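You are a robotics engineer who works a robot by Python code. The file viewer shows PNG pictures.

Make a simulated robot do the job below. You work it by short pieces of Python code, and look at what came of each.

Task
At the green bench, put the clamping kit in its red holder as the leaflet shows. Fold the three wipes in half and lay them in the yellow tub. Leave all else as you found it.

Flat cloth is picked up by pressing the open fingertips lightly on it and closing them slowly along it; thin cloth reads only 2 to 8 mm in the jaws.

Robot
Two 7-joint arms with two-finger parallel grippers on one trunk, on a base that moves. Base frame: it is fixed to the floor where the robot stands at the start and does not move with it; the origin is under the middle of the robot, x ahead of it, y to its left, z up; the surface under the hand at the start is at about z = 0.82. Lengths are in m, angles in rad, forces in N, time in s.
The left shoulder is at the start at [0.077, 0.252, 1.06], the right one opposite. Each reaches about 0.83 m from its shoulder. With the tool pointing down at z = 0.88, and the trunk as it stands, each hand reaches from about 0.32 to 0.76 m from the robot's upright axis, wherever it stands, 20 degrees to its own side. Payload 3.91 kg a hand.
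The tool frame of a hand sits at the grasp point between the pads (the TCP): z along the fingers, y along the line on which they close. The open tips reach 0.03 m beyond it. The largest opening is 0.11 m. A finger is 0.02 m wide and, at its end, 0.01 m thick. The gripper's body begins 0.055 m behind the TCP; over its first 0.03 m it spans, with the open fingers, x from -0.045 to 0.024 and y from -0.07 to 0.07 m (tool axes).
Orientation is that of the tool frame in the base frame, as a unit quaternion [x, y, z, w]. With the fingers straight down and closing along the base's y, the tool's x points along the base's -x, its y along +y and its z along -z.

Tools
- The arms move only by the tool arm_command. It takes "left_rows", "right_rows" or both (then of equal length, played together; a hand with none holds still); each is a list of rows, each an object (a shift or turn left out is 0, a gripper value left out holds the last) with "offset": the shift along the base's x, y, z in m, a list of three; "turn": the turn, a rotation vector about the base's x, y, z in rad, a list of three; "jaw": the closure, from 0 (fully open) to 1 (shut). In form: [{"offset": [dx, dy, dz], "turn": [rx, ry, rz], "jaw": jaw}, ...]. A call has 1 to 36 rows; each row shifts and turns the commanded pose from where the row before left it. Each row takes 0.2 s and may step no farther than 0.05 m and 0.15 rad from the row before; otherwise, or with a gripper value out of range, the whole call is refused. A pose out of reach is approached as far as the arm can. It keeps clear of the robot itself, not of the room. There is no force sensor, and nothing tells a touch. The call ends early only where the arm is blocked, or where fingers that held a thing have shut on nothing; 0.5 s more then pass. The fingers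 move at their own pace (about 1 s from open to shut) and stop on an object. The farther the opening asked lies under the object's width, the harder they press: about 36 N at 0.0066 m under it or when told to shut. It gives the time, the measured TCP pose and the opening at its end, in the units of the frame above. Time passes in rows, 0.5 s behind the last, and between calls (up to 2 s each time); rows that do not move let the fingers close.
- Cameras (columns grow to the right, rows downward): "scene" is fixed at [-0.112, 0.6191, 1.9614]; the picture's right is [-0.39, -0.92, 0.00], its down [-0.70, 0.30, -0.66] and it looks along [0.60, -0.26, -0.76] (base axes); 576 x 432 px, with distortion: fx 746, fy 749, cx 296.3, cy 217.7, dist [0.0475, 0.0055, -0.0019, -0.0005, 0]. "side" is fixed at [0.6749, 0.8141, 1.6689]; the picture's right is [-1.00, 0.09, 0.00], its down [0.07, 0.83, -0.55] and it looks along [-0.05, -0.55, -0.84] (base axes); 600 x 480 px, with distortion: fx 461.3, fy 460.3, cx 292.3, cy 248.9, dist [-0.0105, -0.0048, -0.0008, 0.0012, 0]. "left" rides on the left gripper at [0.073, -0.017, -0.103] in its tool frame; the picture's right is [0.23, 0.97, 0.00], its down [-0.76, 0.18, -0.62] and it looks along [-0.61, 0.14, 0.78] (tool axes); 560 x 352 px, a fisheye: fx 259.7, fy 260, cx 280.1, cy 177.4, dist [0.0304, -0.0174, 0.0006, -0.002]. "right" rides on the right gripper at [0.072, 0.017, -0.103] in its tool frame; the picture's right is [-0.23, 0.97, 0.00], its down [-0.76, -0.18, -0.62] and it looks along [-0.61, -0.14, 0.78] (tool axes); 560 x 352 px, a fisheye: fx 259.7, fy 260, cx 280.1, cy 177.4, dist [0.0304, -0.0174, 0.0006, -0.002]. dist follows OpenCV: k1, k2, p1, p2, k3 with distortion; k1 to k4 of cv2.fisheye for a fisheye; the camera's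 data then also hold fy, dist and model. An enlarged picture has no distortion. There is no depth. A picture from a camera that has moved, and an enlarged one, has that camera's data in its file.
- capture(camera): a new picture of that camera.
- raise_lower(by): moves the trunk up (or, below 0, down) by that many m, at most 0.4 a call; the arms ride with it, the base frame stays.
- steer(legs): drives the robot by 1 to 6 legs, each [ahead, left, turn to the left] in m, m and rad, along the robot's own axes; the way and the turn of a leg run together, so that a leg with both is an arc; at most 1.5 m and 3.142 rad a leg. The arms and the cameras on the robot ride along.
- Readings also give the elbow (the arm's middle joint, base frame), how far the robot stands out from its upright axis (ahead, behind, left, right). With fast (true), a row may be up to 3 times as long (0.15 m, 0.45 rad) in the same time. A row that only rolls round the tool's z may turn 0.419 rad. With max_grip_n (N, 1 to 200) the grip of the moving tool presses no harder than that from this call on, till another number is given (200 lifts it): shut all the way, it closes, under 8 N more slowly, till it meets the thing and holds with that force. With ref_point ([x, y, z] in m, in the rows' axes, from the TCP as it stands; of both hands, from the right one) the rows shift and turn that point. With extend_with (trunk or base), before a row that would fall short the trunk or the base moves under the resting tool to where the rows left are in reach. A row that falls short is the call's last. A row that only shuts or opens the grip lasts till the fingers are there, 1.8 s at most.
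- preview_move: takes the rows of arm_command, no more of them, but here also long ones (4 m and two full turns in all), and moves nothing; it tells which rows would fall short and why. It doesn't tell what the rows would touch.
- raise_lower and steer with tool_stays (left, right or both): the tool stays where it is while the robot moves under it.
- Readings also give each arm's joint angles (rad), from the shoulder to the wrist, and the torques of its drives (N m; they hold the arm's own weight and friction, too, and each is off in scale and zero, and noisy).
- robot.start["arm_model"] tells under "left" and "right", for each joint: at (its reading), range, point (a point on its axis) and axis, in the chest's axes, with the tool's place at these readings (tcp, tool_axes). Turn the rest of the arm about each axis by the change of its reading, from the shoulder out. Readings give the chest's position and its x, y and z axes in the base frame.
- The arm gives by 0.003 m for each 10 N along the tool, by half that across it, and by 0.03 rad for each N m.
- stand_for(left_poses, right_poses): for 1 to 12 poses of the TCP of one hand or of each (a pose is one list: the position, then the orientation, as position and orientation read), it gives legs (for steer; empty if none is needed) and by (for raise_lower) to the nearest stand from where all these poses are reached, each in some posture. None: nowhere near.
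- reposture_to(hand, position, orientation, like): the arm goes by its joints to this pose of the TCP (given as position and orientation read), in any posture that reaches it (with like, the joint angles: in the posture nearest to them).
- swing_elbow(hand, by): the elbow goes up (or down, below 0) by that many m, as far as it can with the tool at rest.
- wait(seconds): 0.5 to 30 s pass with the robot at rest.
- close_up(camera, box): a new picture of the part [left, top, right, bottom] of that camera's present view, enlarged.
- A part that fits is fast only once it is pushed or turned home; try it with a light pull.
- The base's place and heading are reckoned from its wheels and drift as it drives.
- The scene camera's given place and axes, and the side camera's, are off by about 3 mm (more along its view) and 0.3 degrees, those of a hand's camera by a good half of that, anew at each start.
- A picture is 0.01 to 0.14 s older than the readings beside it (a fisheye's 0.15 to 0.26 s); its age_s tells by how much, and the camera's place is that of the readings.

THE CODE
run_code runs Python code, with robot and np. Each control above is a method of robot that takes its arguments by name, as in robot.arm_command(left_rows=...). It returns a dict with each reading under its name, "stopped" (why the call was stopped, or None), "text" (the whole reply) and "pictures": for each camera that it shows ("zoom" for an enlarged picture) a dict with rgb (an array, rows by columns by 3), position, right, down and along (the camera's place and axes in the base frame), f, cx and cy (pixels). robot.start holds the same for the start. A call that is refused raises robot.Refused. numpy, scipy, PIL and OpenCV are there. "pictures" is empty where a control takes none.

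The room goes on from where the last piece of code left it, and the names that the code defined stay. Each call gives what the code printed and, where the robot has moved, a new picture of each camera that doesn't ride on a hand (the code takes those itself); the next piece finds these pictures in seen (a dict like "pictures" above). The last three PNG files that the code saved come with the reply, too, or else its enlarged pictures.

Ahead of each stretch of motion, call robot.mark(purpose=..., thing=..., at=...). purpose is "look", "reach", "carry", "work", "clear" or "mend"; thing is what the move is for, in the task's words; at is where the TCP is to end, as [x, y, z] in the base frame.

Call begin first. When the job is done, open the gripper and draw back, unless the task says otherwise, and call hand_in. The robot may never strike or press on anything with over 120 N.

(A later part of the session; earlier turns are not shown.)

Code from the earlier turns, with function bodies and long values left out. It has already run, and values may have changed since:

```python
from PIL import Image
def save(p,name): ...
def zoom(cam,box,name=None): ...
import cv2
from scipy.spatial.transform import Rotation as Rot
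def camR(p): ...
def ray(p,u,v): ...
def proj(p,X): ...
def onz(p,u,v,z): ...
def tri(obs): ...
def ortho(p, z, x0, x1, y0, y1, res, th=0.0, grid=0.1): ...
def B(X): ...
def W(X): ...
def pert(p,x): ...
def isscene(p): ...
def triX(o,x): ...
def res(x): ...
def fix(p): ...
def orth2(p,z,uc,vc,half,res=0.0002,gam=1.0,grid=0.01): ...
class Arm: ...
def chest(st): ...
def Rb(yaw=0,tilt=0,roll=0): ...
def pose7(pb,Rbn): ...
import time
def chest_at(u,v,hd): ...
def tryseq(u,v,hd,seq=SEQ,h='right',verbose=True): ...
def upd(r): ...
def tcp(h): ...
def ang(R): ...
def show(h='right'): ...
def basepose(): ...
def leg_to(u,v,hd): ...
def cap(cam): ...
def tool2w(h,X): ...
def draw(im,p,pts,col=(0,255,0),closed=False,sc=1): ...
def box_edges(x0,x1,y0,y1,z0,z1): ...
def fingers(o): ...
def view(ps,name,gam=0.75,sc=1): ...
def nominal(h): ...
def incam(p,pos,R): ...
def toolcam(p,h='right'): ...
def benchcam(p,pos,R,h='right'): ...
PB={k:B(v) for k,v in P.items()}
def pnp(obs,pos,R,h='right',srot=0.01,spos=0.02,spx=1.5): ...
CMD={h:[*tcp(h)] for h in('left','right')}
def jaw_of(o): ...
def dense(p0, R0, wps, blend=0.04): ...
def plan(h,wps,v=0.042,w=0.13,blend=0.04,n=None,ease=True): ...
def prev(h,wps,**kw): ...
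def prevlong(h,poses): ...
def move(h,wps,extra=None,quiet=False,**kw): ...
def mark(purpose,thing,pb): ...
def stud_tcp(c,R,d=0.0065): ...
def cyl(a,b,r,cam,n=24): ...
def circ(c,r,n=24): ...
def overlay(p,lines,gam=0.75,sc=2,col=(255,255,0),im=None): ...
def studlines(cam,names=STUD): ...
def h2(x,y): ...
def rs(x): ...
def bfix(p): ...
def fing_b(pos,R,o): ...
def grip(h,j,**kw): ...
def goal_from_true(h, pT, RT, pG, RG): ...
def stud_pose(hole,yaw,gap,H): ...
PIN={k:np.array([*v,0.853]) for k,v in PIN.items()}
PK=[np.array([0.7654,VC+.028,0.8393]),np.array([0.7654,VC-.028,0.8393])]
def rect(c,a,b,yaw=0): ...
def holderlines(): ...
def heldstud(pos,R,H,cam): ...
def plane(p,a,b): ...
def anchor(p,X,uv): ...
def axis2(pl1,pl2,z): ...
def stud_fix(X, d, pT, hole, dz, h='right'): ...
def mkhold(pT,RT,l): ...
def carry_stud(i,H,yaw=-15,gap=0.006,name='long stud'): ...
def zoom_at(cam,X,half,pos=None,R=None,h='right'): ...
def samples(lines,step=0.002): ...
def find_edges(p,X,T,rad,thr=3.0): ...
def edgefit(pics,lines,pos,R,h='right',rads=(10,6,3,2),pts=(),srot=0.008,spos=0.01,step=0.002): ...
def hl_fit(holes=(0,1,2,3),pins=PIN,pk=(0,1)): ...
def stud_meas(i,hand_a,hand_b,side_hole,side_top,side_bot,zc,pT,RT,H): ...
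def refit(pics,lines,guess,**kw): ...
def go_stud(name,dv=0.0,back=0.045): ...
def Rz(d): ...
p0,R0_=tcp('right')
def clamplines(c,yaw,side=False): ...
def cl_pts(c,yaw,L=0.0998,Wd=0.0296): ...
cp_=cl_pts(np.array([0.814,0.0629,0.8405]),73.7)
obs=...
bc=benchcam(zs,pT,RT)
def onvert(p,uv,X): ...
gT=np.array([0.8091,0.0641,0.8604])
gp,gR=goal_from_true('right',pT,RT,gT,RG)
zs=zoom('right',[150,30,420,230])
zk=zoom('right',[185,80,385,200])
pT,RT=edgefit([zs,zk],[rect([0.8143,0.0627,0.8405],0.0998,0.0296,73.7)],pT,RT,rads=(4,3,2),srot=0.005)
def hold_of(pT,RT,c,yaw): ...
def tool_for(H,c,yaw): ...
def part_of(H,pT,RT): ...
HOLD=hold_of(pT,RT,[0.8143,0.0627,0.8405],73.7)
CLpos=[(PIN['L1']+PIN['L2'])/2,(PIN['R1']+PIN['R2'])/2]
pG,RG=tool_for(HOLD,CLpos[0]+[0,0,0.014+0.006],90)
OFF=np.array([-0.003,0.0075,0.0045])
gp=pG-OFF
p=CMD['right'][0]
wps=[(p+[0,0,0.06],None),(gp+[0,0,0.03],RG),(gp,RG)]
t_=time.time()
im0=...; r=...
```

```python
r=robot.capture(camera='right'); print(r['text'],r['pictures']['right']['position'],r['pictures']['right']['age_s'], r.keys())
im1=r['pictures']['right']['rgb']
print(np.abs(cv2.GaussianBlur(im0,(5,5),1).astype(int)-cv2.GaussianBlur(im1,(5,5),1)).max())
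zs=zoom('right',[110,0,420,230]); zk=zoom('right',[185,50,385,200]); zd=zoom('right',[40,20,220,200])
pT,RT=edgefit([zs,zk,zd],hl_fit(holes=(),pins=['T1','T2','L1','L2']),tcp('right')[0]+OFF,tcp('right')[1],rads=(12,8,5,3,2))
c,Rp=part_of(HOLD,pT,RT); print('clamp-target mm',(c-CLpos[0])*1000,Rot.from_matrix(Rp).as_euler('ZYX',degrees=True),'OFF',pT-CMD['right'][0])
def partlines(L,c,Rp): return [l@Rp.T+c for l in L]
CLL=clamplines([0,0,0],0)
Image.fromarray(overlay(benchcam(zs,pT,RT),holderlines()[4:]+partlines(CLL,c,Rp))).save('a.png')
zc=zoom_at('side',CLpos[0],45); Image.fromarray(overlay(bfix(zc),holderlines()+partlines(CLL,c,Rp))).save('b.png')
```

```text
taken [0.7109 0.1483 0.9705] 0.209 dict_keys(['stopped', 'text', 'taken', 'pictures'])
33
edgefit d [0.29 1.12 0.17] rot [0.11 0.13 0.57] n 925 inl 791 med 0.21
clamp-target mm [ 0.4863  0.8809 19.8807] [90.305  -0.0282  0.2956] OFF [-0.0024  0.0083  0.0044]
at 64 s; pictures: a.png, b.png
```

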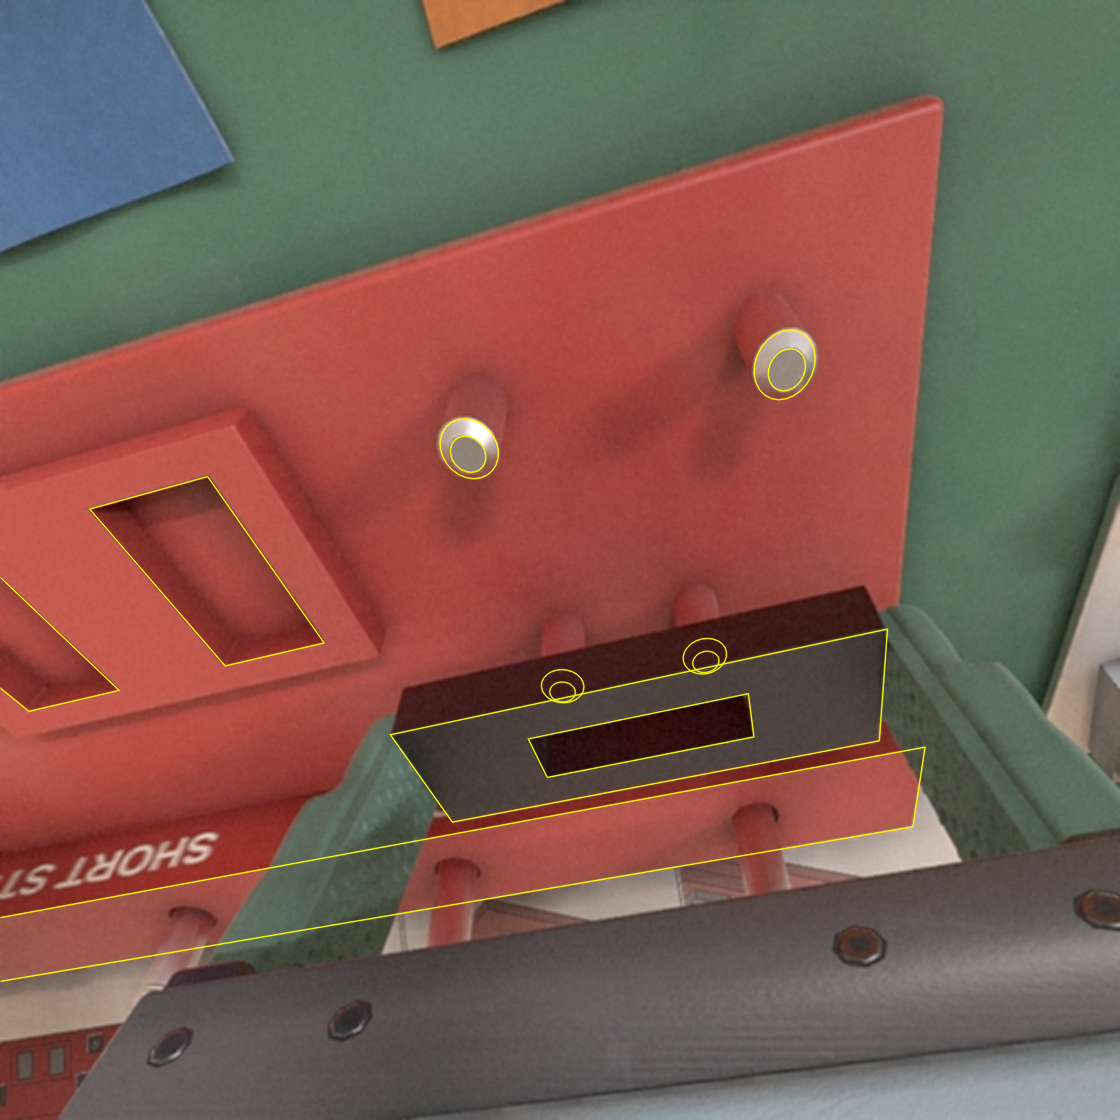

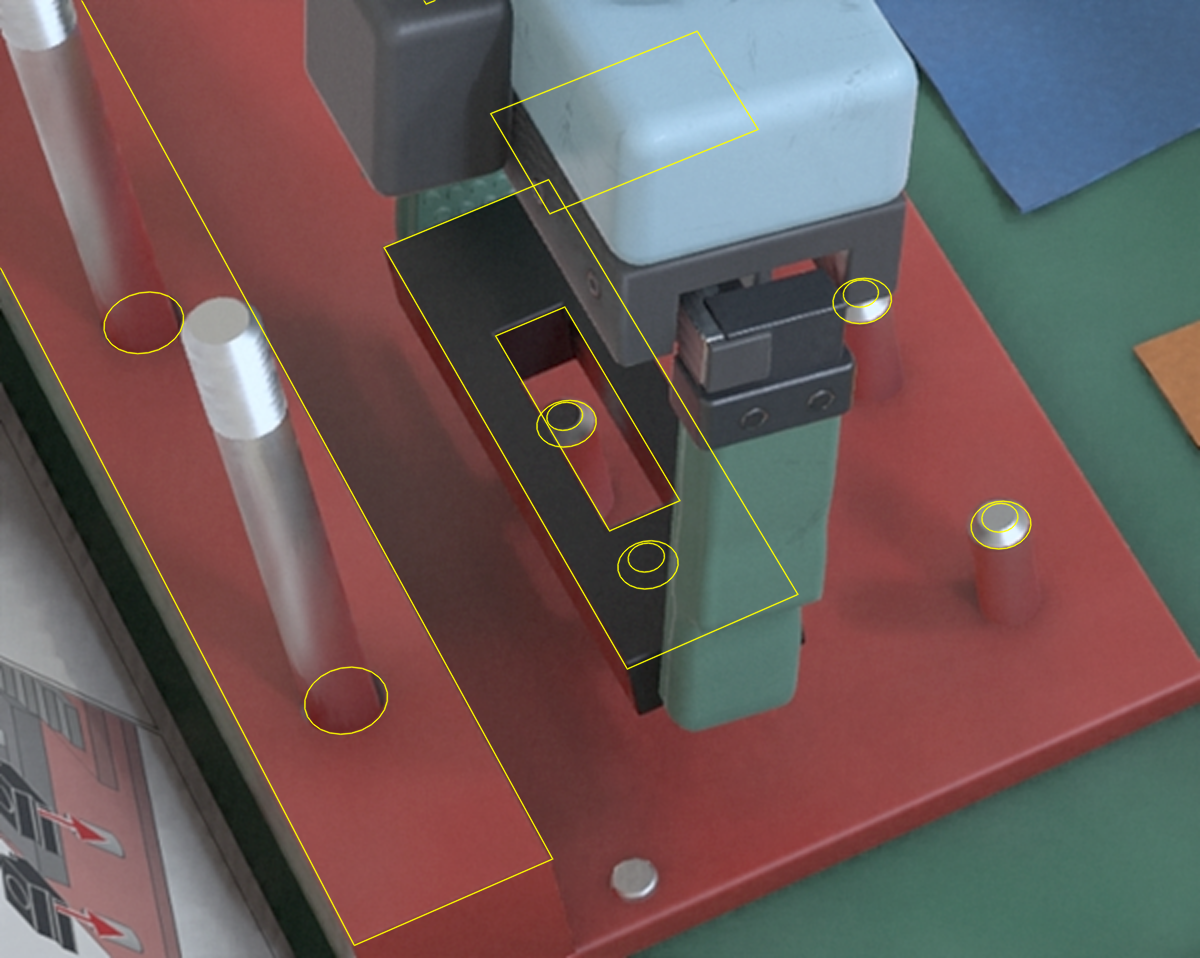

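```python
def place_cmd(H,pT,RT,c,yaw,h='right'):
    pG,RG=tool_for(H,c,yaw); return goal_from_true(h,pT,RT,pG,RG)
gp,gR=place_cmd(HOLD,pT,RT,[*CLpos[0][:2],0.8432],90)
move('right',[(np.r_[gp[:2],CMD['right'][0][2]-0.003],gR),(gp,gR)],v=0.007,blend=0.001)
```

```text
right t=65.7 tcp [ 0.8008 -0.1745  0.8568] yaw/tilt/roll [-0.2 12.4 -0.2] open 0.0995 elbow [ 0.51 -0.35  1.06] q [ 2.25  1.49 -1.74  1.88 -1.73  1.35 -2.4 ]
   vs cmd mm [0.5 0.4 0.6] deg [-0.29 -0.08  0.04]
at 66 s; pictures: scene, side
```

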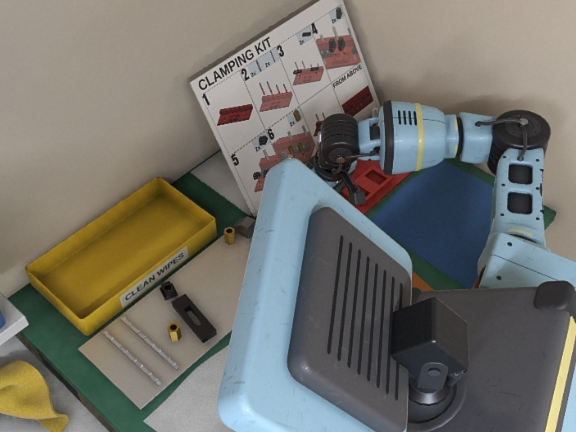

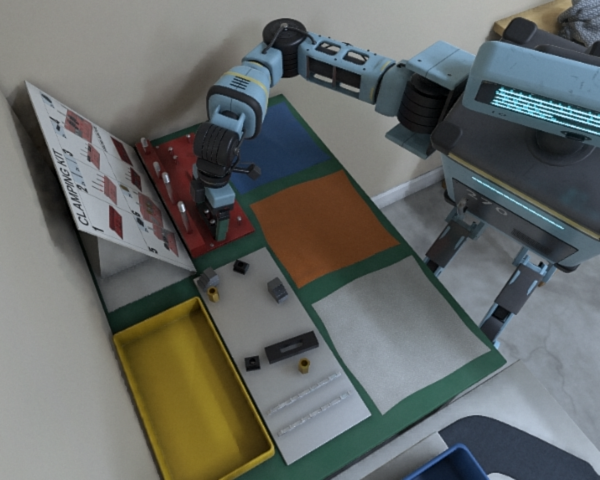

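```python
zs=zoom('right',[110,0,420,230]); zk=zoom('right',[185,50,385,200]); zd=zoom('right',[40,20,220,200])
pT,RT=edgefit([zs,zk,zd],hl_fit(holes=(),pins=['T1','T2','L1','L2']),tcp('right')[0]+[-0.0024,0.0083,0.0044],RT,rads=(8,5,3,2))
c,Rp=part_of(HOLD,pT,RT); print('clamp',c,(c-CLpos[0])*1000,Rot.from_matrix(Rp).as_euler('ZYX',degrees=True),'OFF',pT-CMD['right'][0])
Image.fromarray(overlay(benchcam(zk,pT,RT),partlines(CLL,c,Rp),sc=1)).save('a.png')
```

```text
edgefit d [-0.19 -0.27  0.37] rot [-0.19 -0.44 -0.07] n 676 inl 530 med 0.3
clamp [ 0.8038 -0.1665  0.8441] [ 0.3475  0.0702 -8.869 ] [90.2356  0.1604 -0.1425] OFF [-0.0021  0.0084  0.0053]
at 66 s; pictures: a.png
```

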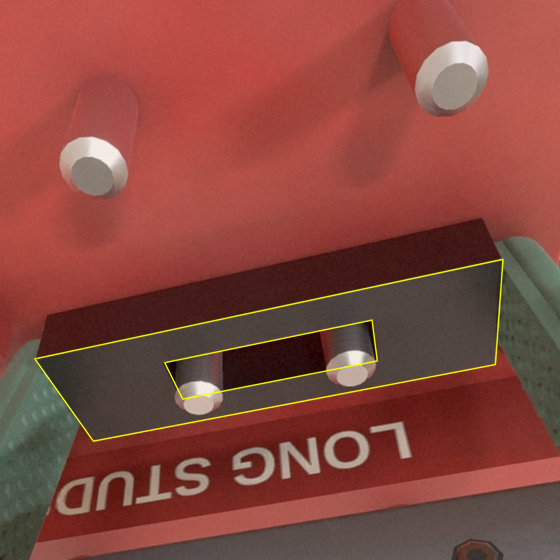

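```python
mark('clear','strap clamp',CMD['right'][0]+[0,0,0.05])
grip('right',0.0)
CLB=dict(c=np.array([0.7898,0.1843,0.8405]),yaw=-8.4)
RG=Rb(CLB['yaw']); gT=np.r_[(CLB['c']+Rz(CLB['yaw'])@[0.008,0,0])[:2],0.8603]
OFF=np.array([-0.0037,0.0066,0.0045]); gp=gT-OFF; p,R=CMD['right']
wps=[(p+[0,0,0.07],None,0.0),(gp+[0,-0.02,0.075],RG,jaw_of(0.039)),(gp+[0,0,0.033],RG)]
prev('right',wps,blend=[0.035,0.03])
mark('reach','strap clamp',gp); move('right',wps,blend=[0.035,0.03])
```

```text
right t=66.3 tcp [ 0.8008 -0.1743  0.8569] yaw/tilt/roll [-0.1 12.4 -0.3] open 0.1096 elbow [ 0.51 -0.35  1.06] q [ 2.25  1.49 -1.74  1.88 -1.73  1.35 -2.4 ]
13 rows: every row is in reach
right t=69.3 tcp [0.801  0.1773 0.8888] yaw/tilt/roll [-8.2  0.3 -0.3] open 0.0386 elbow [ 0.68 -0.1   1.1 ] q [ 2.28  0.55 -1.74  1.5  -1.44  1.5  -1.74]
   vs cmd mm [-0.4  0.8  0. ] deg [-0.32 -0.27  0.17]
at 69 s; pictures: scene, side
```

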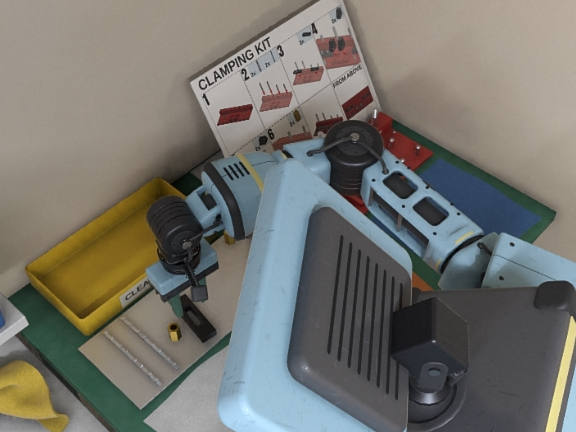

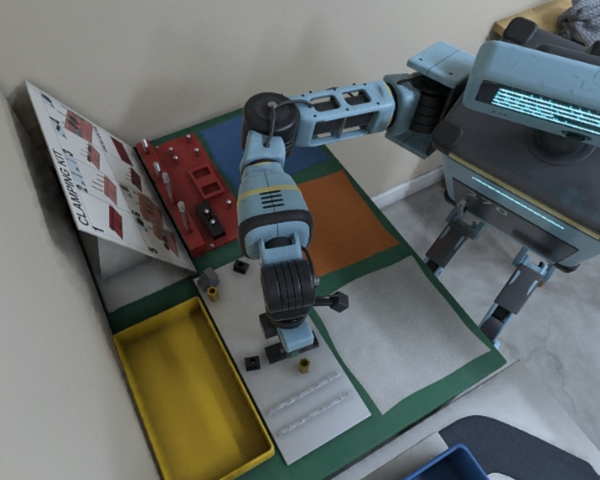

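```python
MAT=0.8265
def hexl(c,a0,r=0.0109):
    t=np.radians(a0+60*np.arange(7)); return np.array(c)+np.c_[r*np.cos(t),r*np.sin(t),0*t]
NUTA=dict(c=np.array([0.8747,0.0124,0.856]),a=8.); NUTB=dict(c=np.array([0.7889,0.230,0.856]),a=-15.4)
TNA=dict(c=np.array([0.796,-0.0238,0.843]),yaw=-53.); TNB=dict(c=np.array([0.869,0.1756,0.843]),yaw=-18.9)
def nutl(N): return [hexl(N['c'],N['a']),circ(N['c'],0.006)]
def tnl(T): return [rect(T['c'],0.026,0.016,T['yaw']),circ(T['c'],0.0062)]
def cll(c,yaw): return [rect(c,0.0998,0.0296,yaw),rect(c,0.0465,0.0125,yaw)]
zs=zoom('right',[170,0,420,230]); zk=zoom('right',[200,20,370,190])
pT,RT=edgefit([zs,zk],cll(CLB['c'],CLB['yaw'])+nutl(NUTB)+tnl(TNB),tcp('right')[0]+OFF,tcp('right')[1],rads=(10,6,3,2))
print(pT,ang(RT),'OFF',pT-CMD['right'][0],'to go',(gT-pT)*1000)
Image.fromarray(overlay(benchcam(zs,pT,RT),cll(CLB['c'],CLB['yaw'])+nutl(NUTB)+tnl(TNB))).save('a.png')
```

```text
edgefit d [-0.23 -1.85  2.63] rot [-0.2   0.26  0.55] n 547 inl 490 med 0.33
[0.7971 0.1821 0.8959] [-7.7  0.1 -0.5] OFF [-0.0043  0.0055  0.0071] to go [  0.6171   1.0511 -35.6293]
at 69 s; pictures: a.png
```

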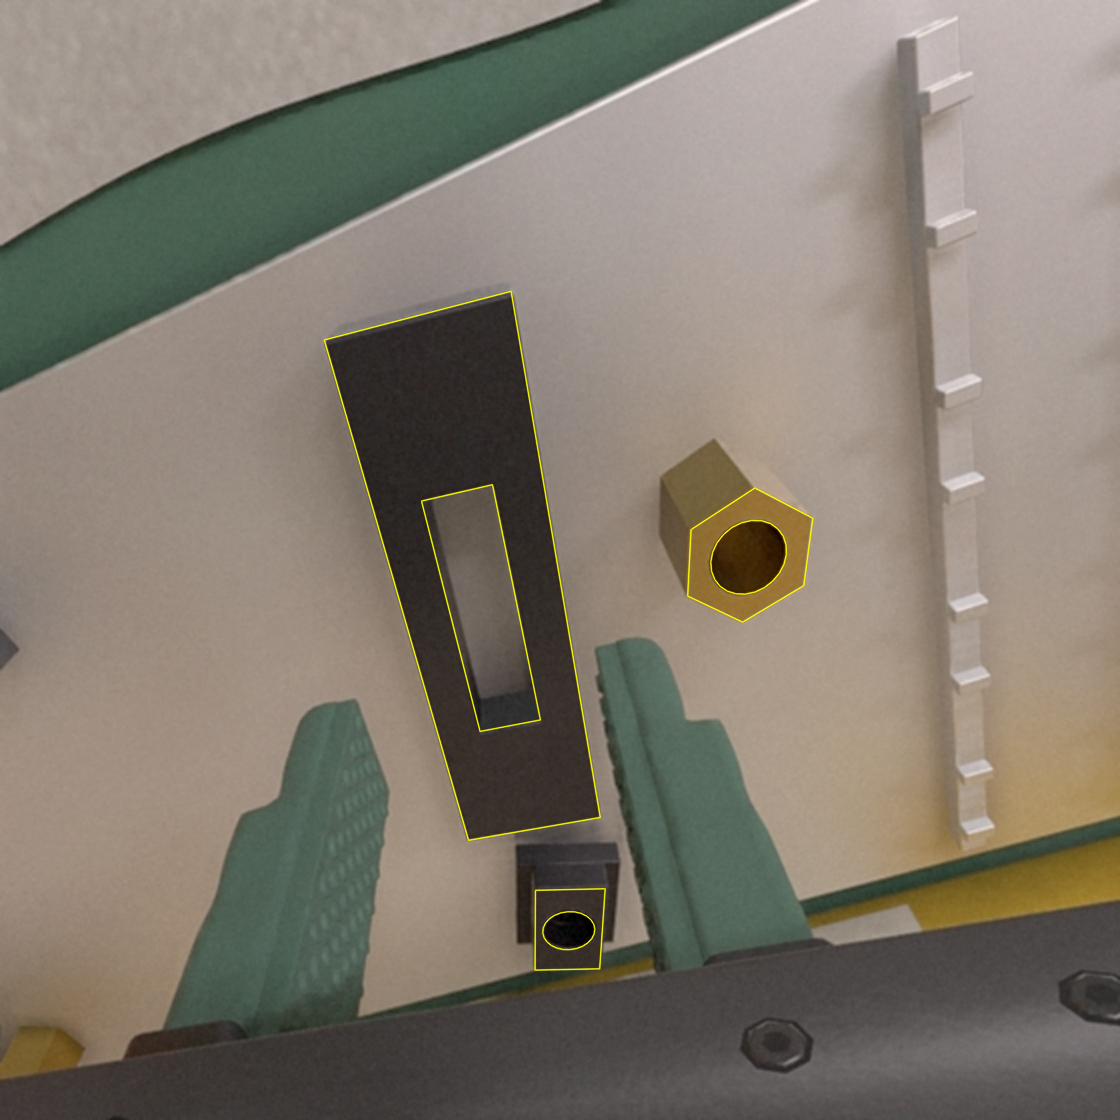

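```python
gp,gR=goal_from_true('right',pT,RT,gT,RG)
move('right',[(gp,gR)],v=0.015); grip('right',1.0)
```

```text
right t=70.8 tcp [0.8017 0.1773 0.8526] yaw/tilt/roll [-9.3  0.2  0.4] open 0.0386 elbow [ 0.68 -0.11  1.08] q [ 2.22  0.55 -1.75  1.5  -1.49  1.43 -1.72]
   vs cmd mm [-0.4 -0.3 -0.6] deg [-0.11 -0.25 -0.16]
right t=71.3 tcp [0.8016 0.1773 0.8526] yaw/tilt/roll [-9.3  0.2  0.3] open 0.0296 elbow [ 0.68 -0.11  1.08] q [ 2.22  0.55 -1.75  1.5  -1.49  1.44 -1.72]
at 71 s; pictures: scene, side
```

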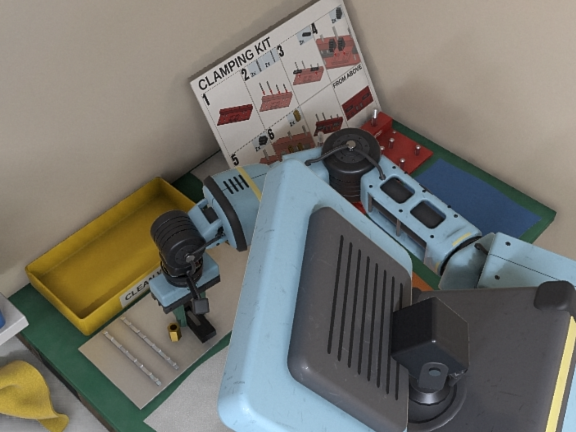

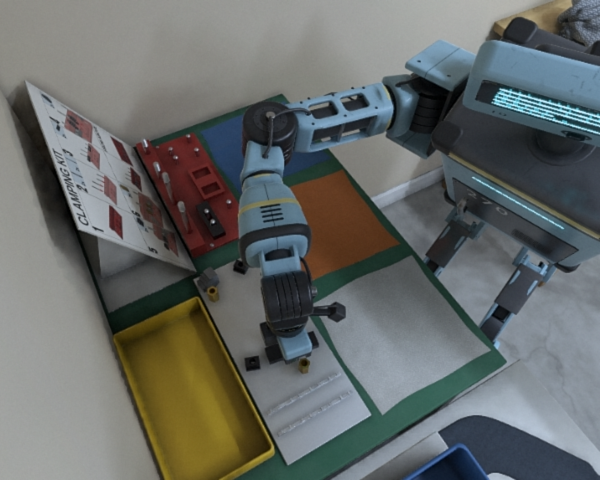

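```python
zs=zoom('right',[170,0,420,230]); zk=zoom('right',[200,20,370,190])
def cll2(c,yaw):
    r=rect(c,0.0998,0.0296,yaw); return [r[[0,1]],r[[2,3,4]],rect(c,0.0465,0.0125,yaw)]
pT,RT=edgefit([zs,zk],cll2(CLB['c'],CLB['yaw']),gT,RG,rads=(8,5,3,2),srot=0.004)
print(pT,ang(RT)); HOLD=hold_of(pT,RT,CLB['c'],CLB['yaw']); print(HOLD)
Image.fromarray(overlay(benchcam(zk,pT,RT),cll(CLB['c'],CLB['yaw'])+nutl(NUTB),gam=0.55)).save('a.png')
```

```text
edgefit d [ 0.63 -0.33 -3.71] rot [ 0.04 -0.46 -0.17] n 313 inl 271 med 0.19
[0.7983 0.1828 0.8566] [-8.6  0.4  0.1]
{'p': array([0.0088, 0.0002, 0.016 ]), 'R': array([[-1.    ,  0.0029, -0.0078],
       [ 0.0029,  1.    ,  0.0018],
       [ 0.0078,  0.0018, -1.    ]])}
at 71 s; pictures: a.png
```

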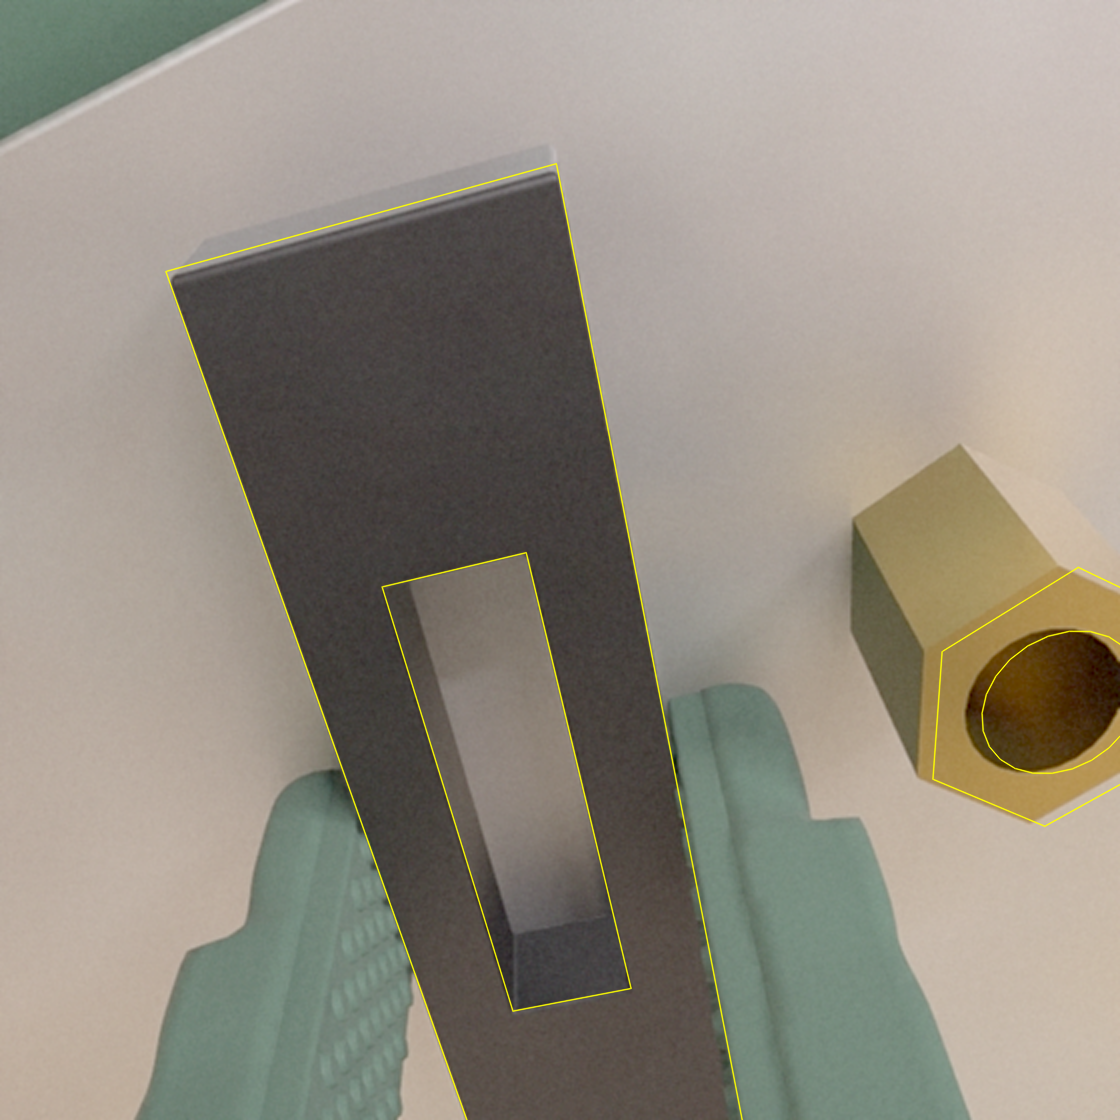

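```python
def cll(c,yaw): return [rect(c,0.100,0.030,yaw),rect(c,0.0464,0.0124,yaw)]
pT,RT=edgefit([zs,zk],cll(CLB['c'],CLB['yaw']),gT,RG,rads=(8,5,3,2),srot=0.004)
print(pT,ang(RT)); HOLD=hold_of(pT,RT,CLB['c'],CLB['yaw']); print(HOLD)
Image.fromarray(overlay(benchcam(zk,pT,RT),cll(CLB['c'],CLB['yaw'])+nutl(NUTB),gam=0.55,sc=1)).save('a.png')
pG,RG=tool_for(HOLD,CLpos[1]+[0,0,0.014+0.006],-90); print(pG,ang(RG))
OFF=np.array([-0.0012,0.008,0.0045]); gp=pG-OFF; p=CMD['right'][0]
wps=[(p+[0,0,0.075],None),(np.array([0.775,-0.12,0.935]),Rb(-58)),(gp+[0,0,0.035],RG),(gp,RG)]
prev('right',wps,blend=[0.035,0.1,0.025])
```

```text
edgefit d [ 0.12 -0.09 -2.51] rot [ 0.05  0.04 -0.26] n 342 inl 287 med 0.24
[0.7978 0.183  0.8578] [-8.7 -0.   0. ]
{'p': array([0.0081, 0.    , 0.0173]), 'R': array([[-1.    ,  0.0045,  0.0008],
       [ 0.0045,  1.    ,  0.0008],
       [-0.0008,  0.0008, -1.    ]])}
[ 0.8034 -0.3987  0.8903] [-90.3  -0.    0. ]
19 rows: every row is in reach
at 71 s; pictures: scene, side, a.png
```

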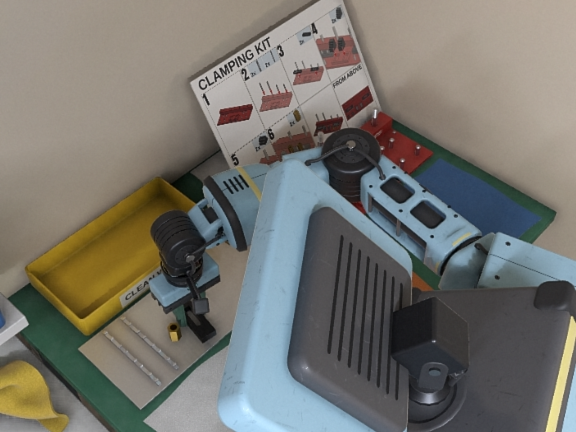

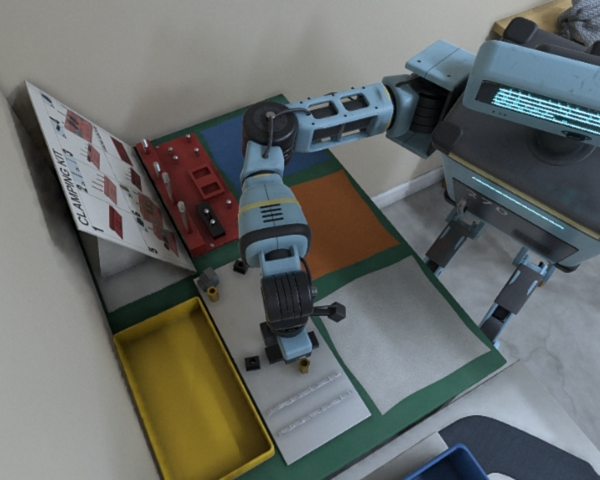

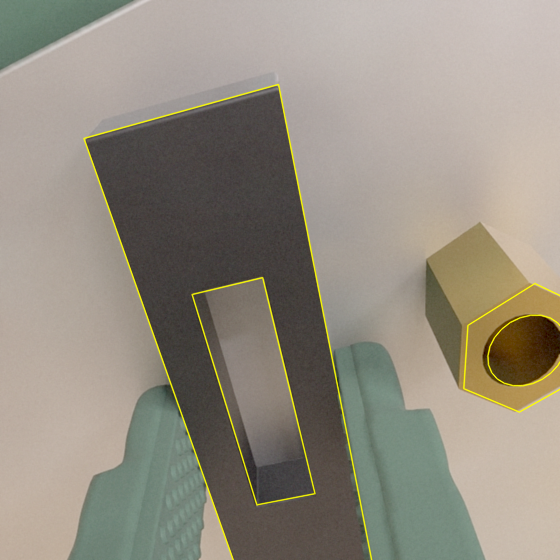

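```python
mark('carry','strap clamp',gp-[0,0,0.029]); move('right',wps,blend=[0.035,0.1,0.025])
```

```text
right t=75.7 tcp [ 0.8044 -0.4072  0.8854] yaw/tilt/roll [-90.3   0.   -0.3] open 0.0296 elbow [ 0.5  -0.36  1.06] q [ 2.24  1.52 -1.64  1.13 -1.59  1.62 -1.62]
   vs cmd mm [-0.3 -0.4 -0.4] deg [-0.07  0.3  -0.03]
at 76 s; pictures: scene, side
```

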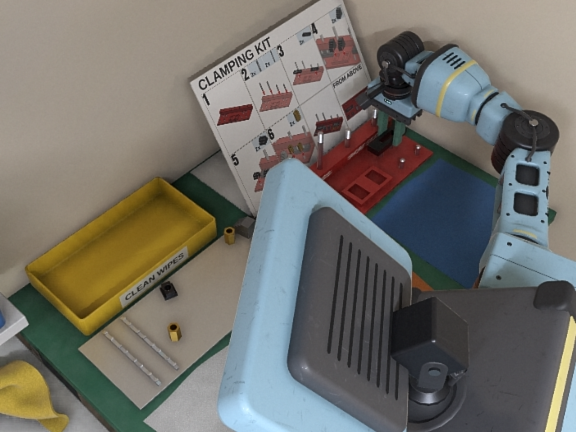

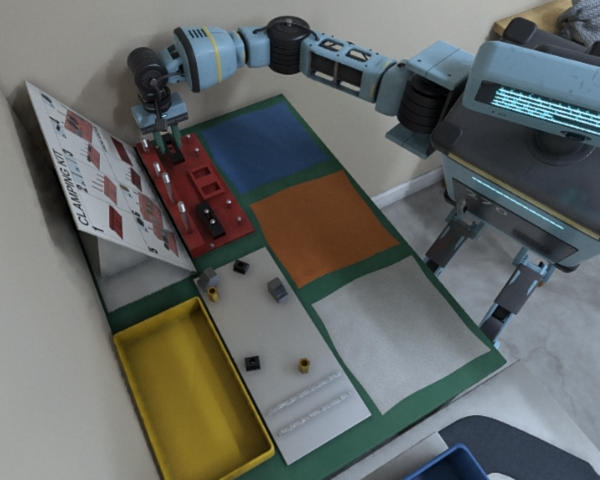

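```python
zs=zoom('right',[120,0,440,230]); zk=zoom('right',[200,20,370,190]); zd=zoom('right',[100,0,260,190])
def partlines(L,c,Rp): return [l@Rp.T+c for l in L]
CLL=cll([0,0,0],0)
pT,RT=edgefit([zs,zk,zd],hl_fit(holes=(),pins=['N1','N2','R1','R2']),tcp('right')[0]+OFF,tcp('right')[1],rads=(12,8,5,3,2))
c,Rp=part_of(HOLD,pT,RT); print('clamp-target mm',(c-CLpos[1])*1000,Rot.from_matrix(Rp).as_euler('ZYX',degrees=True),'OFF',pT-CMD['right'][0])
Image.fromarray(overlay(benchcam(zs,pT,RT),holderlines()[4:]+partlines(CLL,c,Rp))).save('a.png')
zc=zoom_at('side',CLpos[1],45); Image.fromarray(overlay(bfix(zc),holderlines()+partlines(CLL,c,Rp))).save('b.png')
```

```text
edgefit d [ 1.17  0.73 -0.52] rot [ 0.55 -0.08  0.56] n 470 inl 390 med 0.31
clamp-target mm [ 0.7705  0.4307 19.1564] [-89.4695   0.4739  -0.213 ] OFF [-0.0003  0.0083  0.0036]
at 76 s; pictures: a.png, b.png
```

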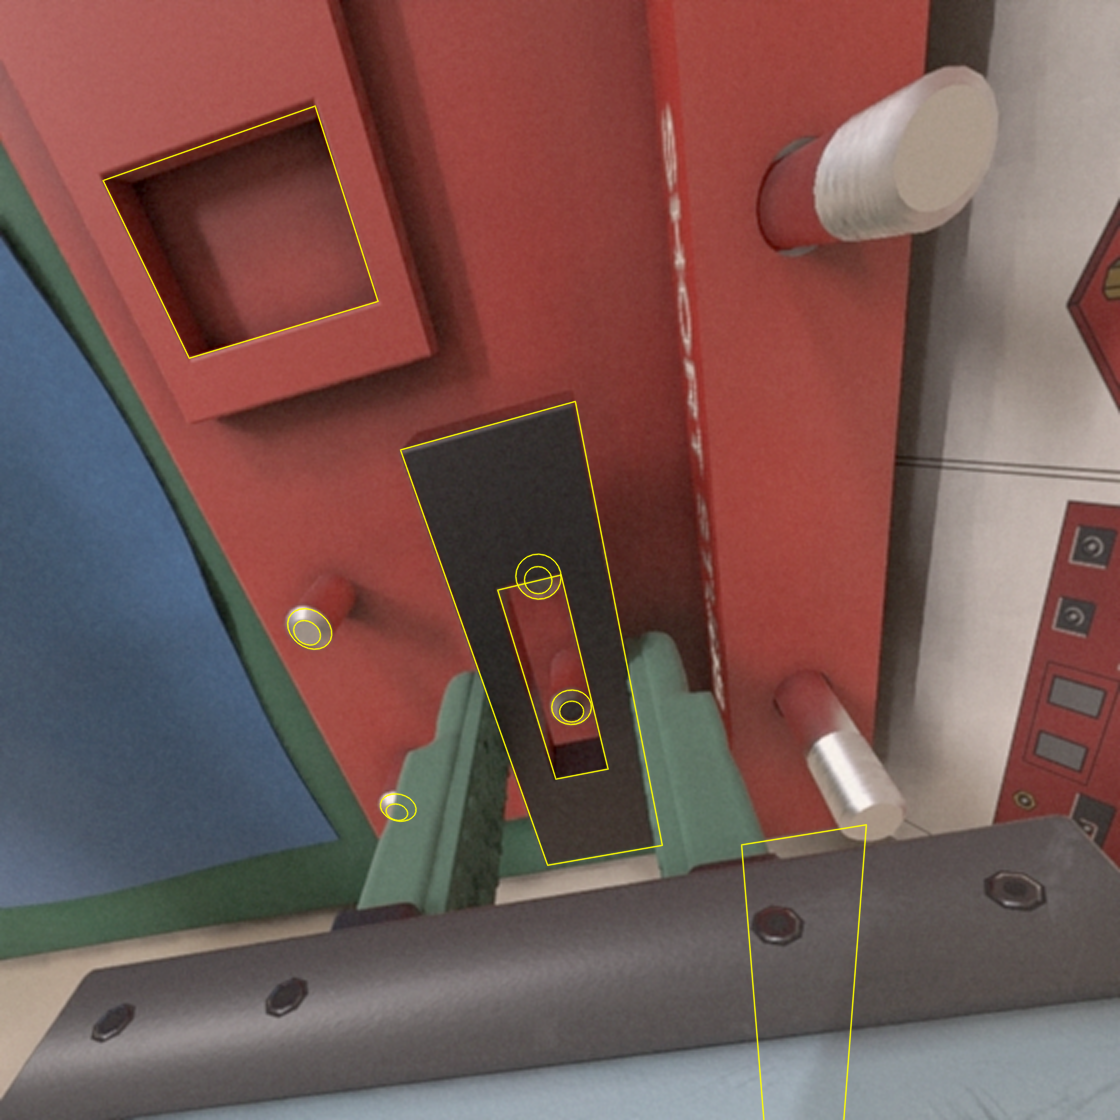

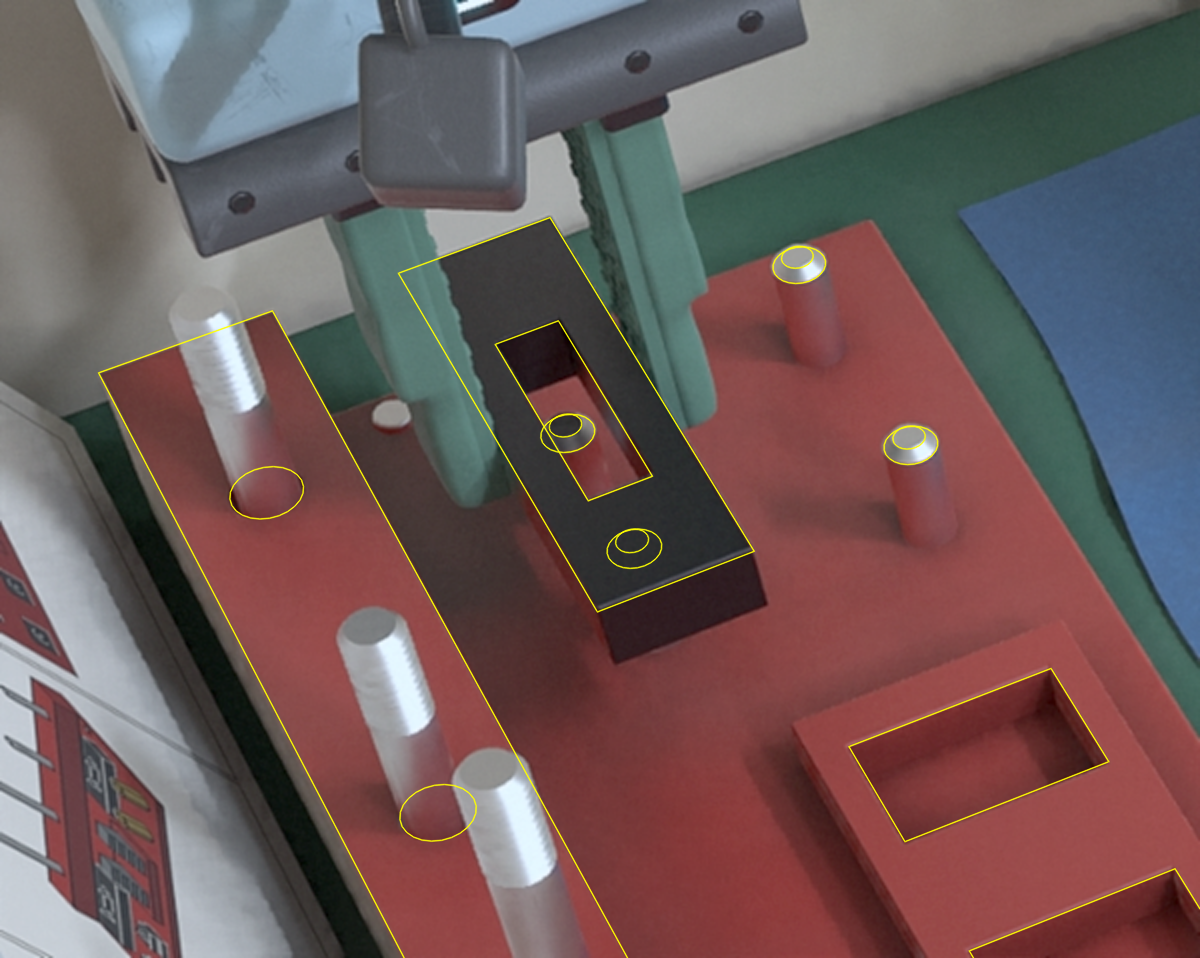

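```python
gp,gR=place_cmd(HOLD,pT,RT,[*CLpos[1][:2],0.8436],-90)
move('right',[(np.r_[gp[:2],CMD['right'][0][2]-0.003],gR),(gp,gR)],v=0.007,blend=0.001)
```

```text
right t=77.1 tcp [ 0.8033 -0.407   0.8571] yaw/tilt/roll [-90.8   0.5   0.1] open 0.0296 elbow [ 0.5  -0.36  1.06] q [ 2.18  1.53 -1.66  1.15 -1.56  1.53 -1.61]
   vs cmd mm [-0.4 -0.  -0.2] deg [-0.08  0.2  -0.01]
at 77 s; pictures: scene, side
```

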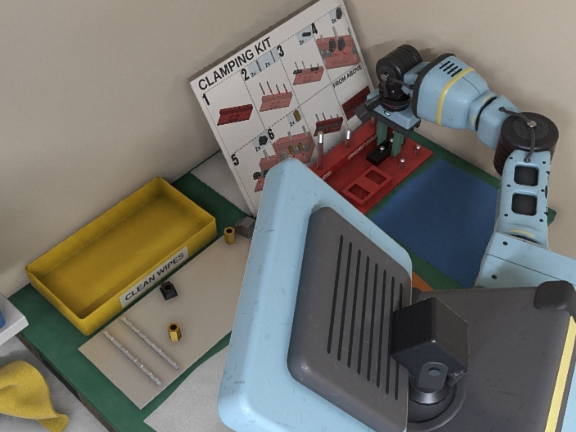

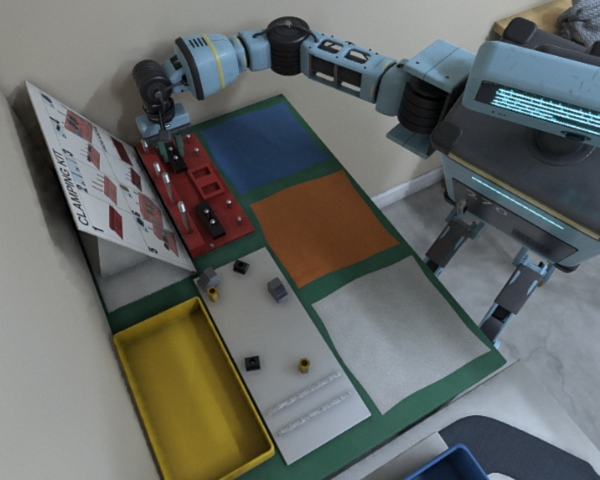

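```python
zs=zoom('right',[120,0,440,230]); zk=zoom('right',[200,20,370,190]); zd=zoom('right',[80,0,260,170])
pT,RT=edgefit([zs,zk,zd],hl_fit(holes=(),pins=['N1','N2','R1','R2'],pk=()),tcp('right')[0]+[-0.0003,0.0086,0.004],tcp('right')[1],rads=(12,8,5,3,2))
c,Rp=part_of(HOLD,pT,RT); print('clamp',c,(c-CLpos[1])*1000,Rot.from_matrix(Rp).as_euler('ZYX',degrees=True),'OFF',pT-CMD['right'][0])
Image.fromarray(overlay(benchcam(zk,pT,RT),partlines(CLL,c,Rp),sc=1)).save('a.png')
zc=zoom_at('side',(PK[0]+PK[1])/2,30); Image.fromarray(overlay(bfix(zc),[])).save('b.png'); ZPK=zc
zc2=zoom_at('scene',(PK[0]+PK[1])/2,32); Image.fromarray(overlay(bfix(zc2),[])).save('c.png'); ZPK2=zc2
```

```text
edgefit d [0.32 0.28 1.53] rot [ 0.23 -0.25  0.43] n 327 inl 250 med 0.3
clamp [ 0.8035 -0.3901  0.8453] [ 0.0158  0.4753 -7.7069] [-90.1191  -0.3191   0.2652] OFF [-0.0004  0.0089  0.0053]
at 77 s; pictures: a.png, b.png, c.png
```

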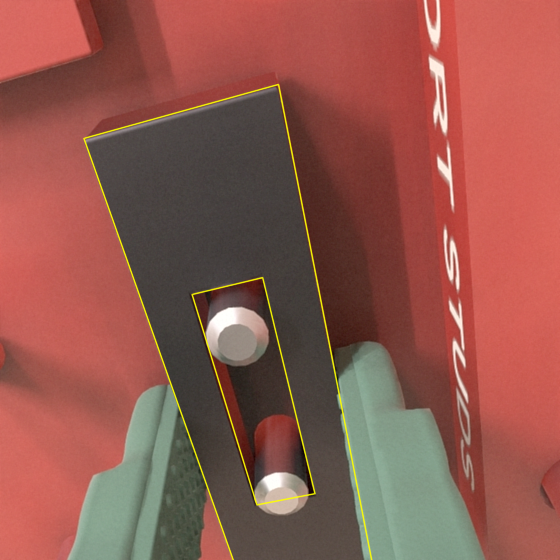

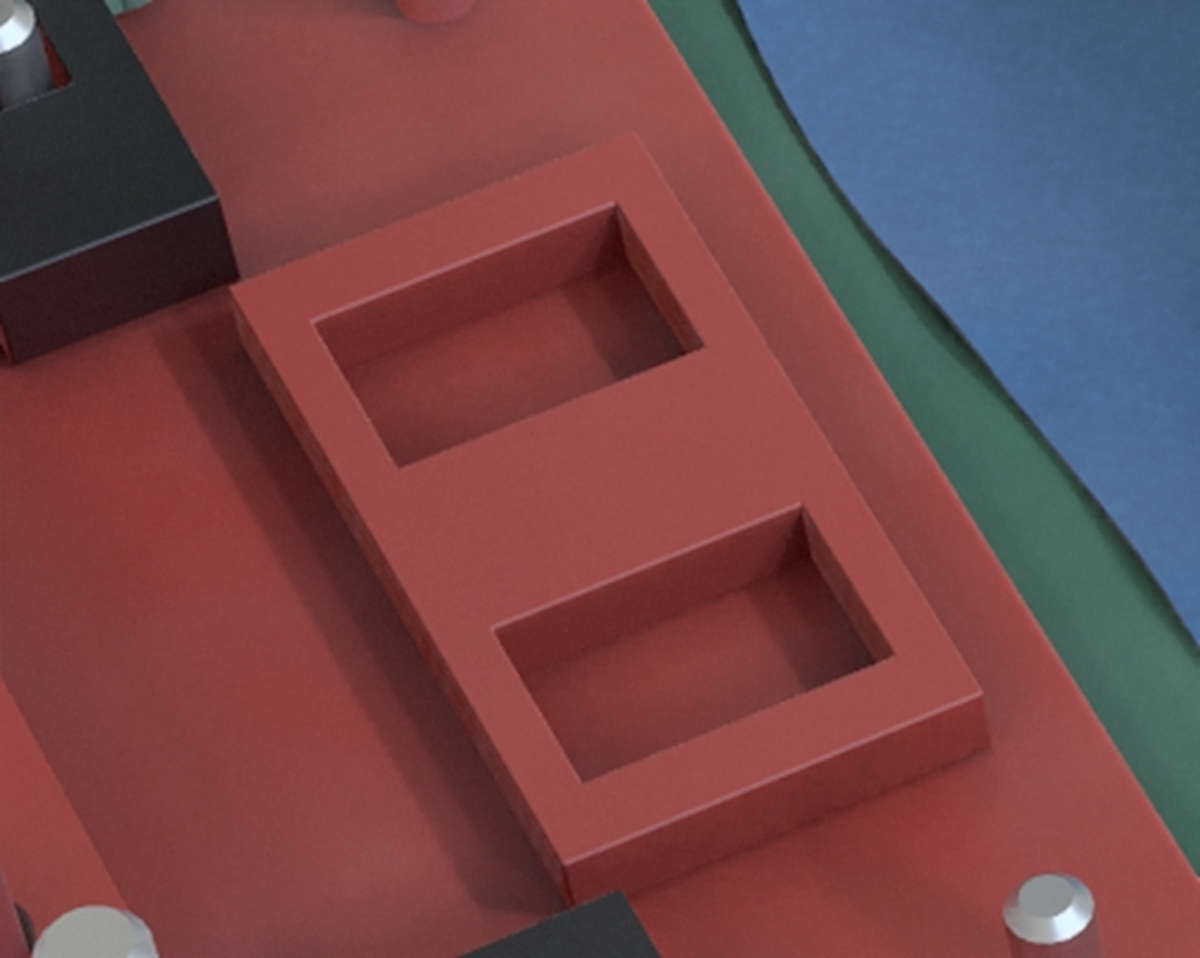

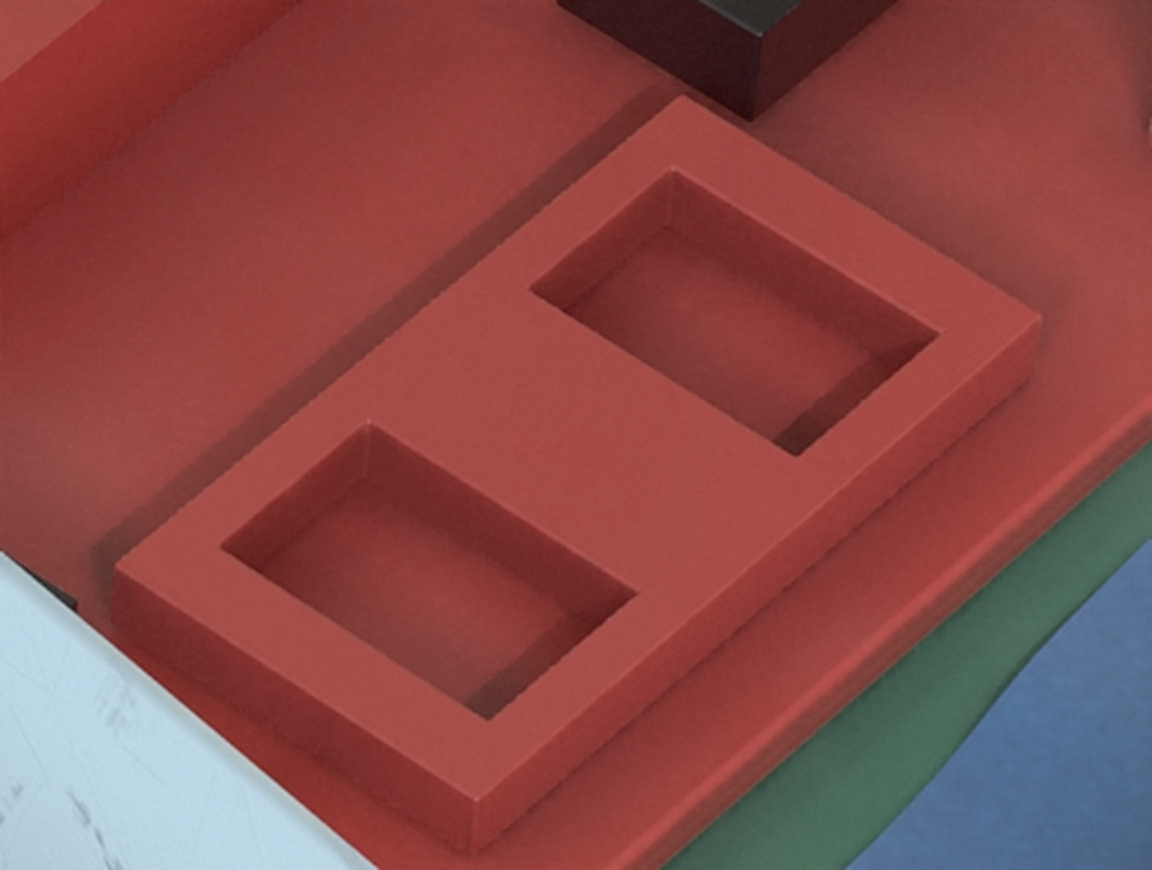

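```python
sa,sb=bfix(ZPK),bfix(ZPK2)
for n,q1,q2 in [('1BL',(585,782),(221,547)),('1BR',(494,630),(370,422)),('1FR',(802,504),(638,594)),('1FL',(893,656),(489,720)),('2BL',(399,468),(529,291)),('2BR',(314,323),(674,168)),('2FR',(617,203),(939,334)),('2FL',(704,348),(798,456))]:
    print(n,*tri([(sa,*h2(*q1)),(sb,*h2(*q2))]))
mark('clear','strap clamp',CMD['right'][0]+[0,0,0.05])
grip('right',jaw_of(0.037))
SBA=dict(c=np.array([0.862,-0.0255,0.8595]),yaw=10.3); SBB=dict(c=np.array([0.7585,0.0584,0.8595]),yaw=97.5)
RG=Rb(SBA['yaw']-180); gT=np.r_[(SBA['c']+Rz(SBA['yaw'])@[0.001,0,0])[:2],0.8705]
OFF=np.array([-0.003,0.007,0.0045]); gp=gT-OFF; p,R=CMD['right']
wps=[(p+[0,0,0.08],None),(np.array([0.79,-0.16,0.955]),Rb(-132),jaw_of(0.031)),(gp+[0,0,0.075],RG),(gp+[0,0,0.030],RG)]
prev('right',wps,blend=[0.035,0.08,0.03])
mark('reach','step block',gp); move('right',wps,blend=[0.035,0.08,0.03])
```

```text
1BL [ 0.7854 -0.2374  0.8386] [0.05, 0.05]
1BR [ 0.7855 -0.2643  0.8385] [0.04, 0.04]
1FR [ 0.7456 -0.2641  0.8389] [0.2, 0.2]
1FL [ 0.7458 -0.2375  0.8386] [0.03, 0.03]
2BL [ 0.7854 -0.2934  0.8384] [0.11, 0.11]
2BR [ 0.7854 -0.3202  0.8387] [0.06, 0.06]
2FR [ 0.7455 -0.3196  0.8394] [0.2, 0.2]
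2FL [ 0.7457 -0.2934  0.8387] [0.04, 0.04]
right t=77.7 tcp [ 0.8033 -0.4071  0.8572] yaw/tilt/roll [-90.8   0.5   0.1] open 0.0365 elbow [ 0.5  -0.36  1.06] q [ 2.18  1.53 -1.66  1.15 -1.56  1.53 -1.61]
16 rows: every row is in reach
right t=81.4 tcp [ 0.8653 -0.0322  0.8961] yaw/tilt/roll [-169.7    0.3   -0.1] open 0.0304 elbow [ 0.63 -0.24  1.07] q [ 2.2   0.97 -1.58  1.46 -1.54  1.61  0.64]
   vs cmd mm [-0.7  0.2  0.1] deg [0.04 0.34 0.03]
at 81 s; pictures: scene, side
```

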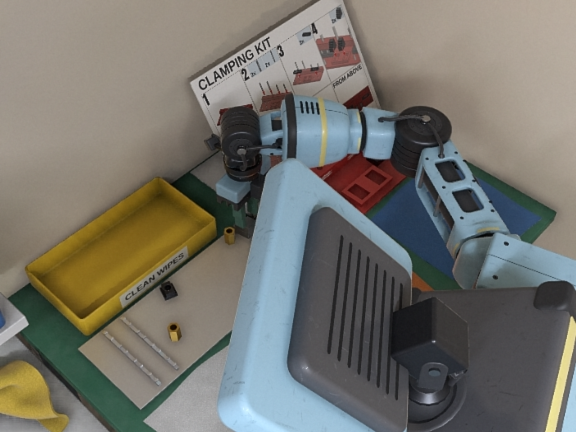

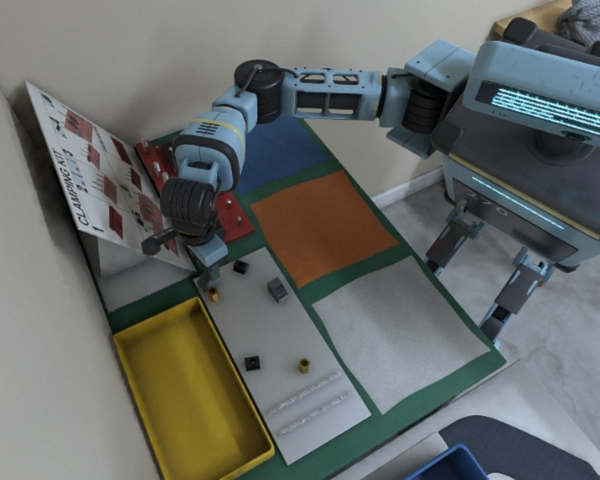

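```python
zs=zoom('right',[150,20,420,230]); zk=zoom('right',[225,70,335,180])
def sbl(S): return [rect(S['c'],0.018,0.024,S['yaw'])]
pT,RT=edgefit([zs,zk],sbl(SBA)+nutl(NUTA)+tnl(TNA),tcp('right')[0]+OFF,tcp('right')[1],rads=(10,6,3,2))
print(pT,ang(RT),'OFF',pT-CMD['right'][0],'to go',(gT-pT)*1000)
Image.fromarray(overlay(benchcam(zs,pT,RT),sbl(SBA)+nutl(NUTA)+tnl(TNA))).save('a.png'); view([zk],'b.png',0.6,2)
```

```text
edgefit d [ 0.32  1.59 -0.37] rot [-0.93  0.3   0.47] n 224 inl 176 med 0.4
[ 0.8626 -0.0236  0.9002] [-169.2    0.8    0.8] OFF [-0.0034  0.0088  0.0042] to go [  0.4088  -1.7604 -29.7258]
at 81 s; pictures: a.png, b.png
```

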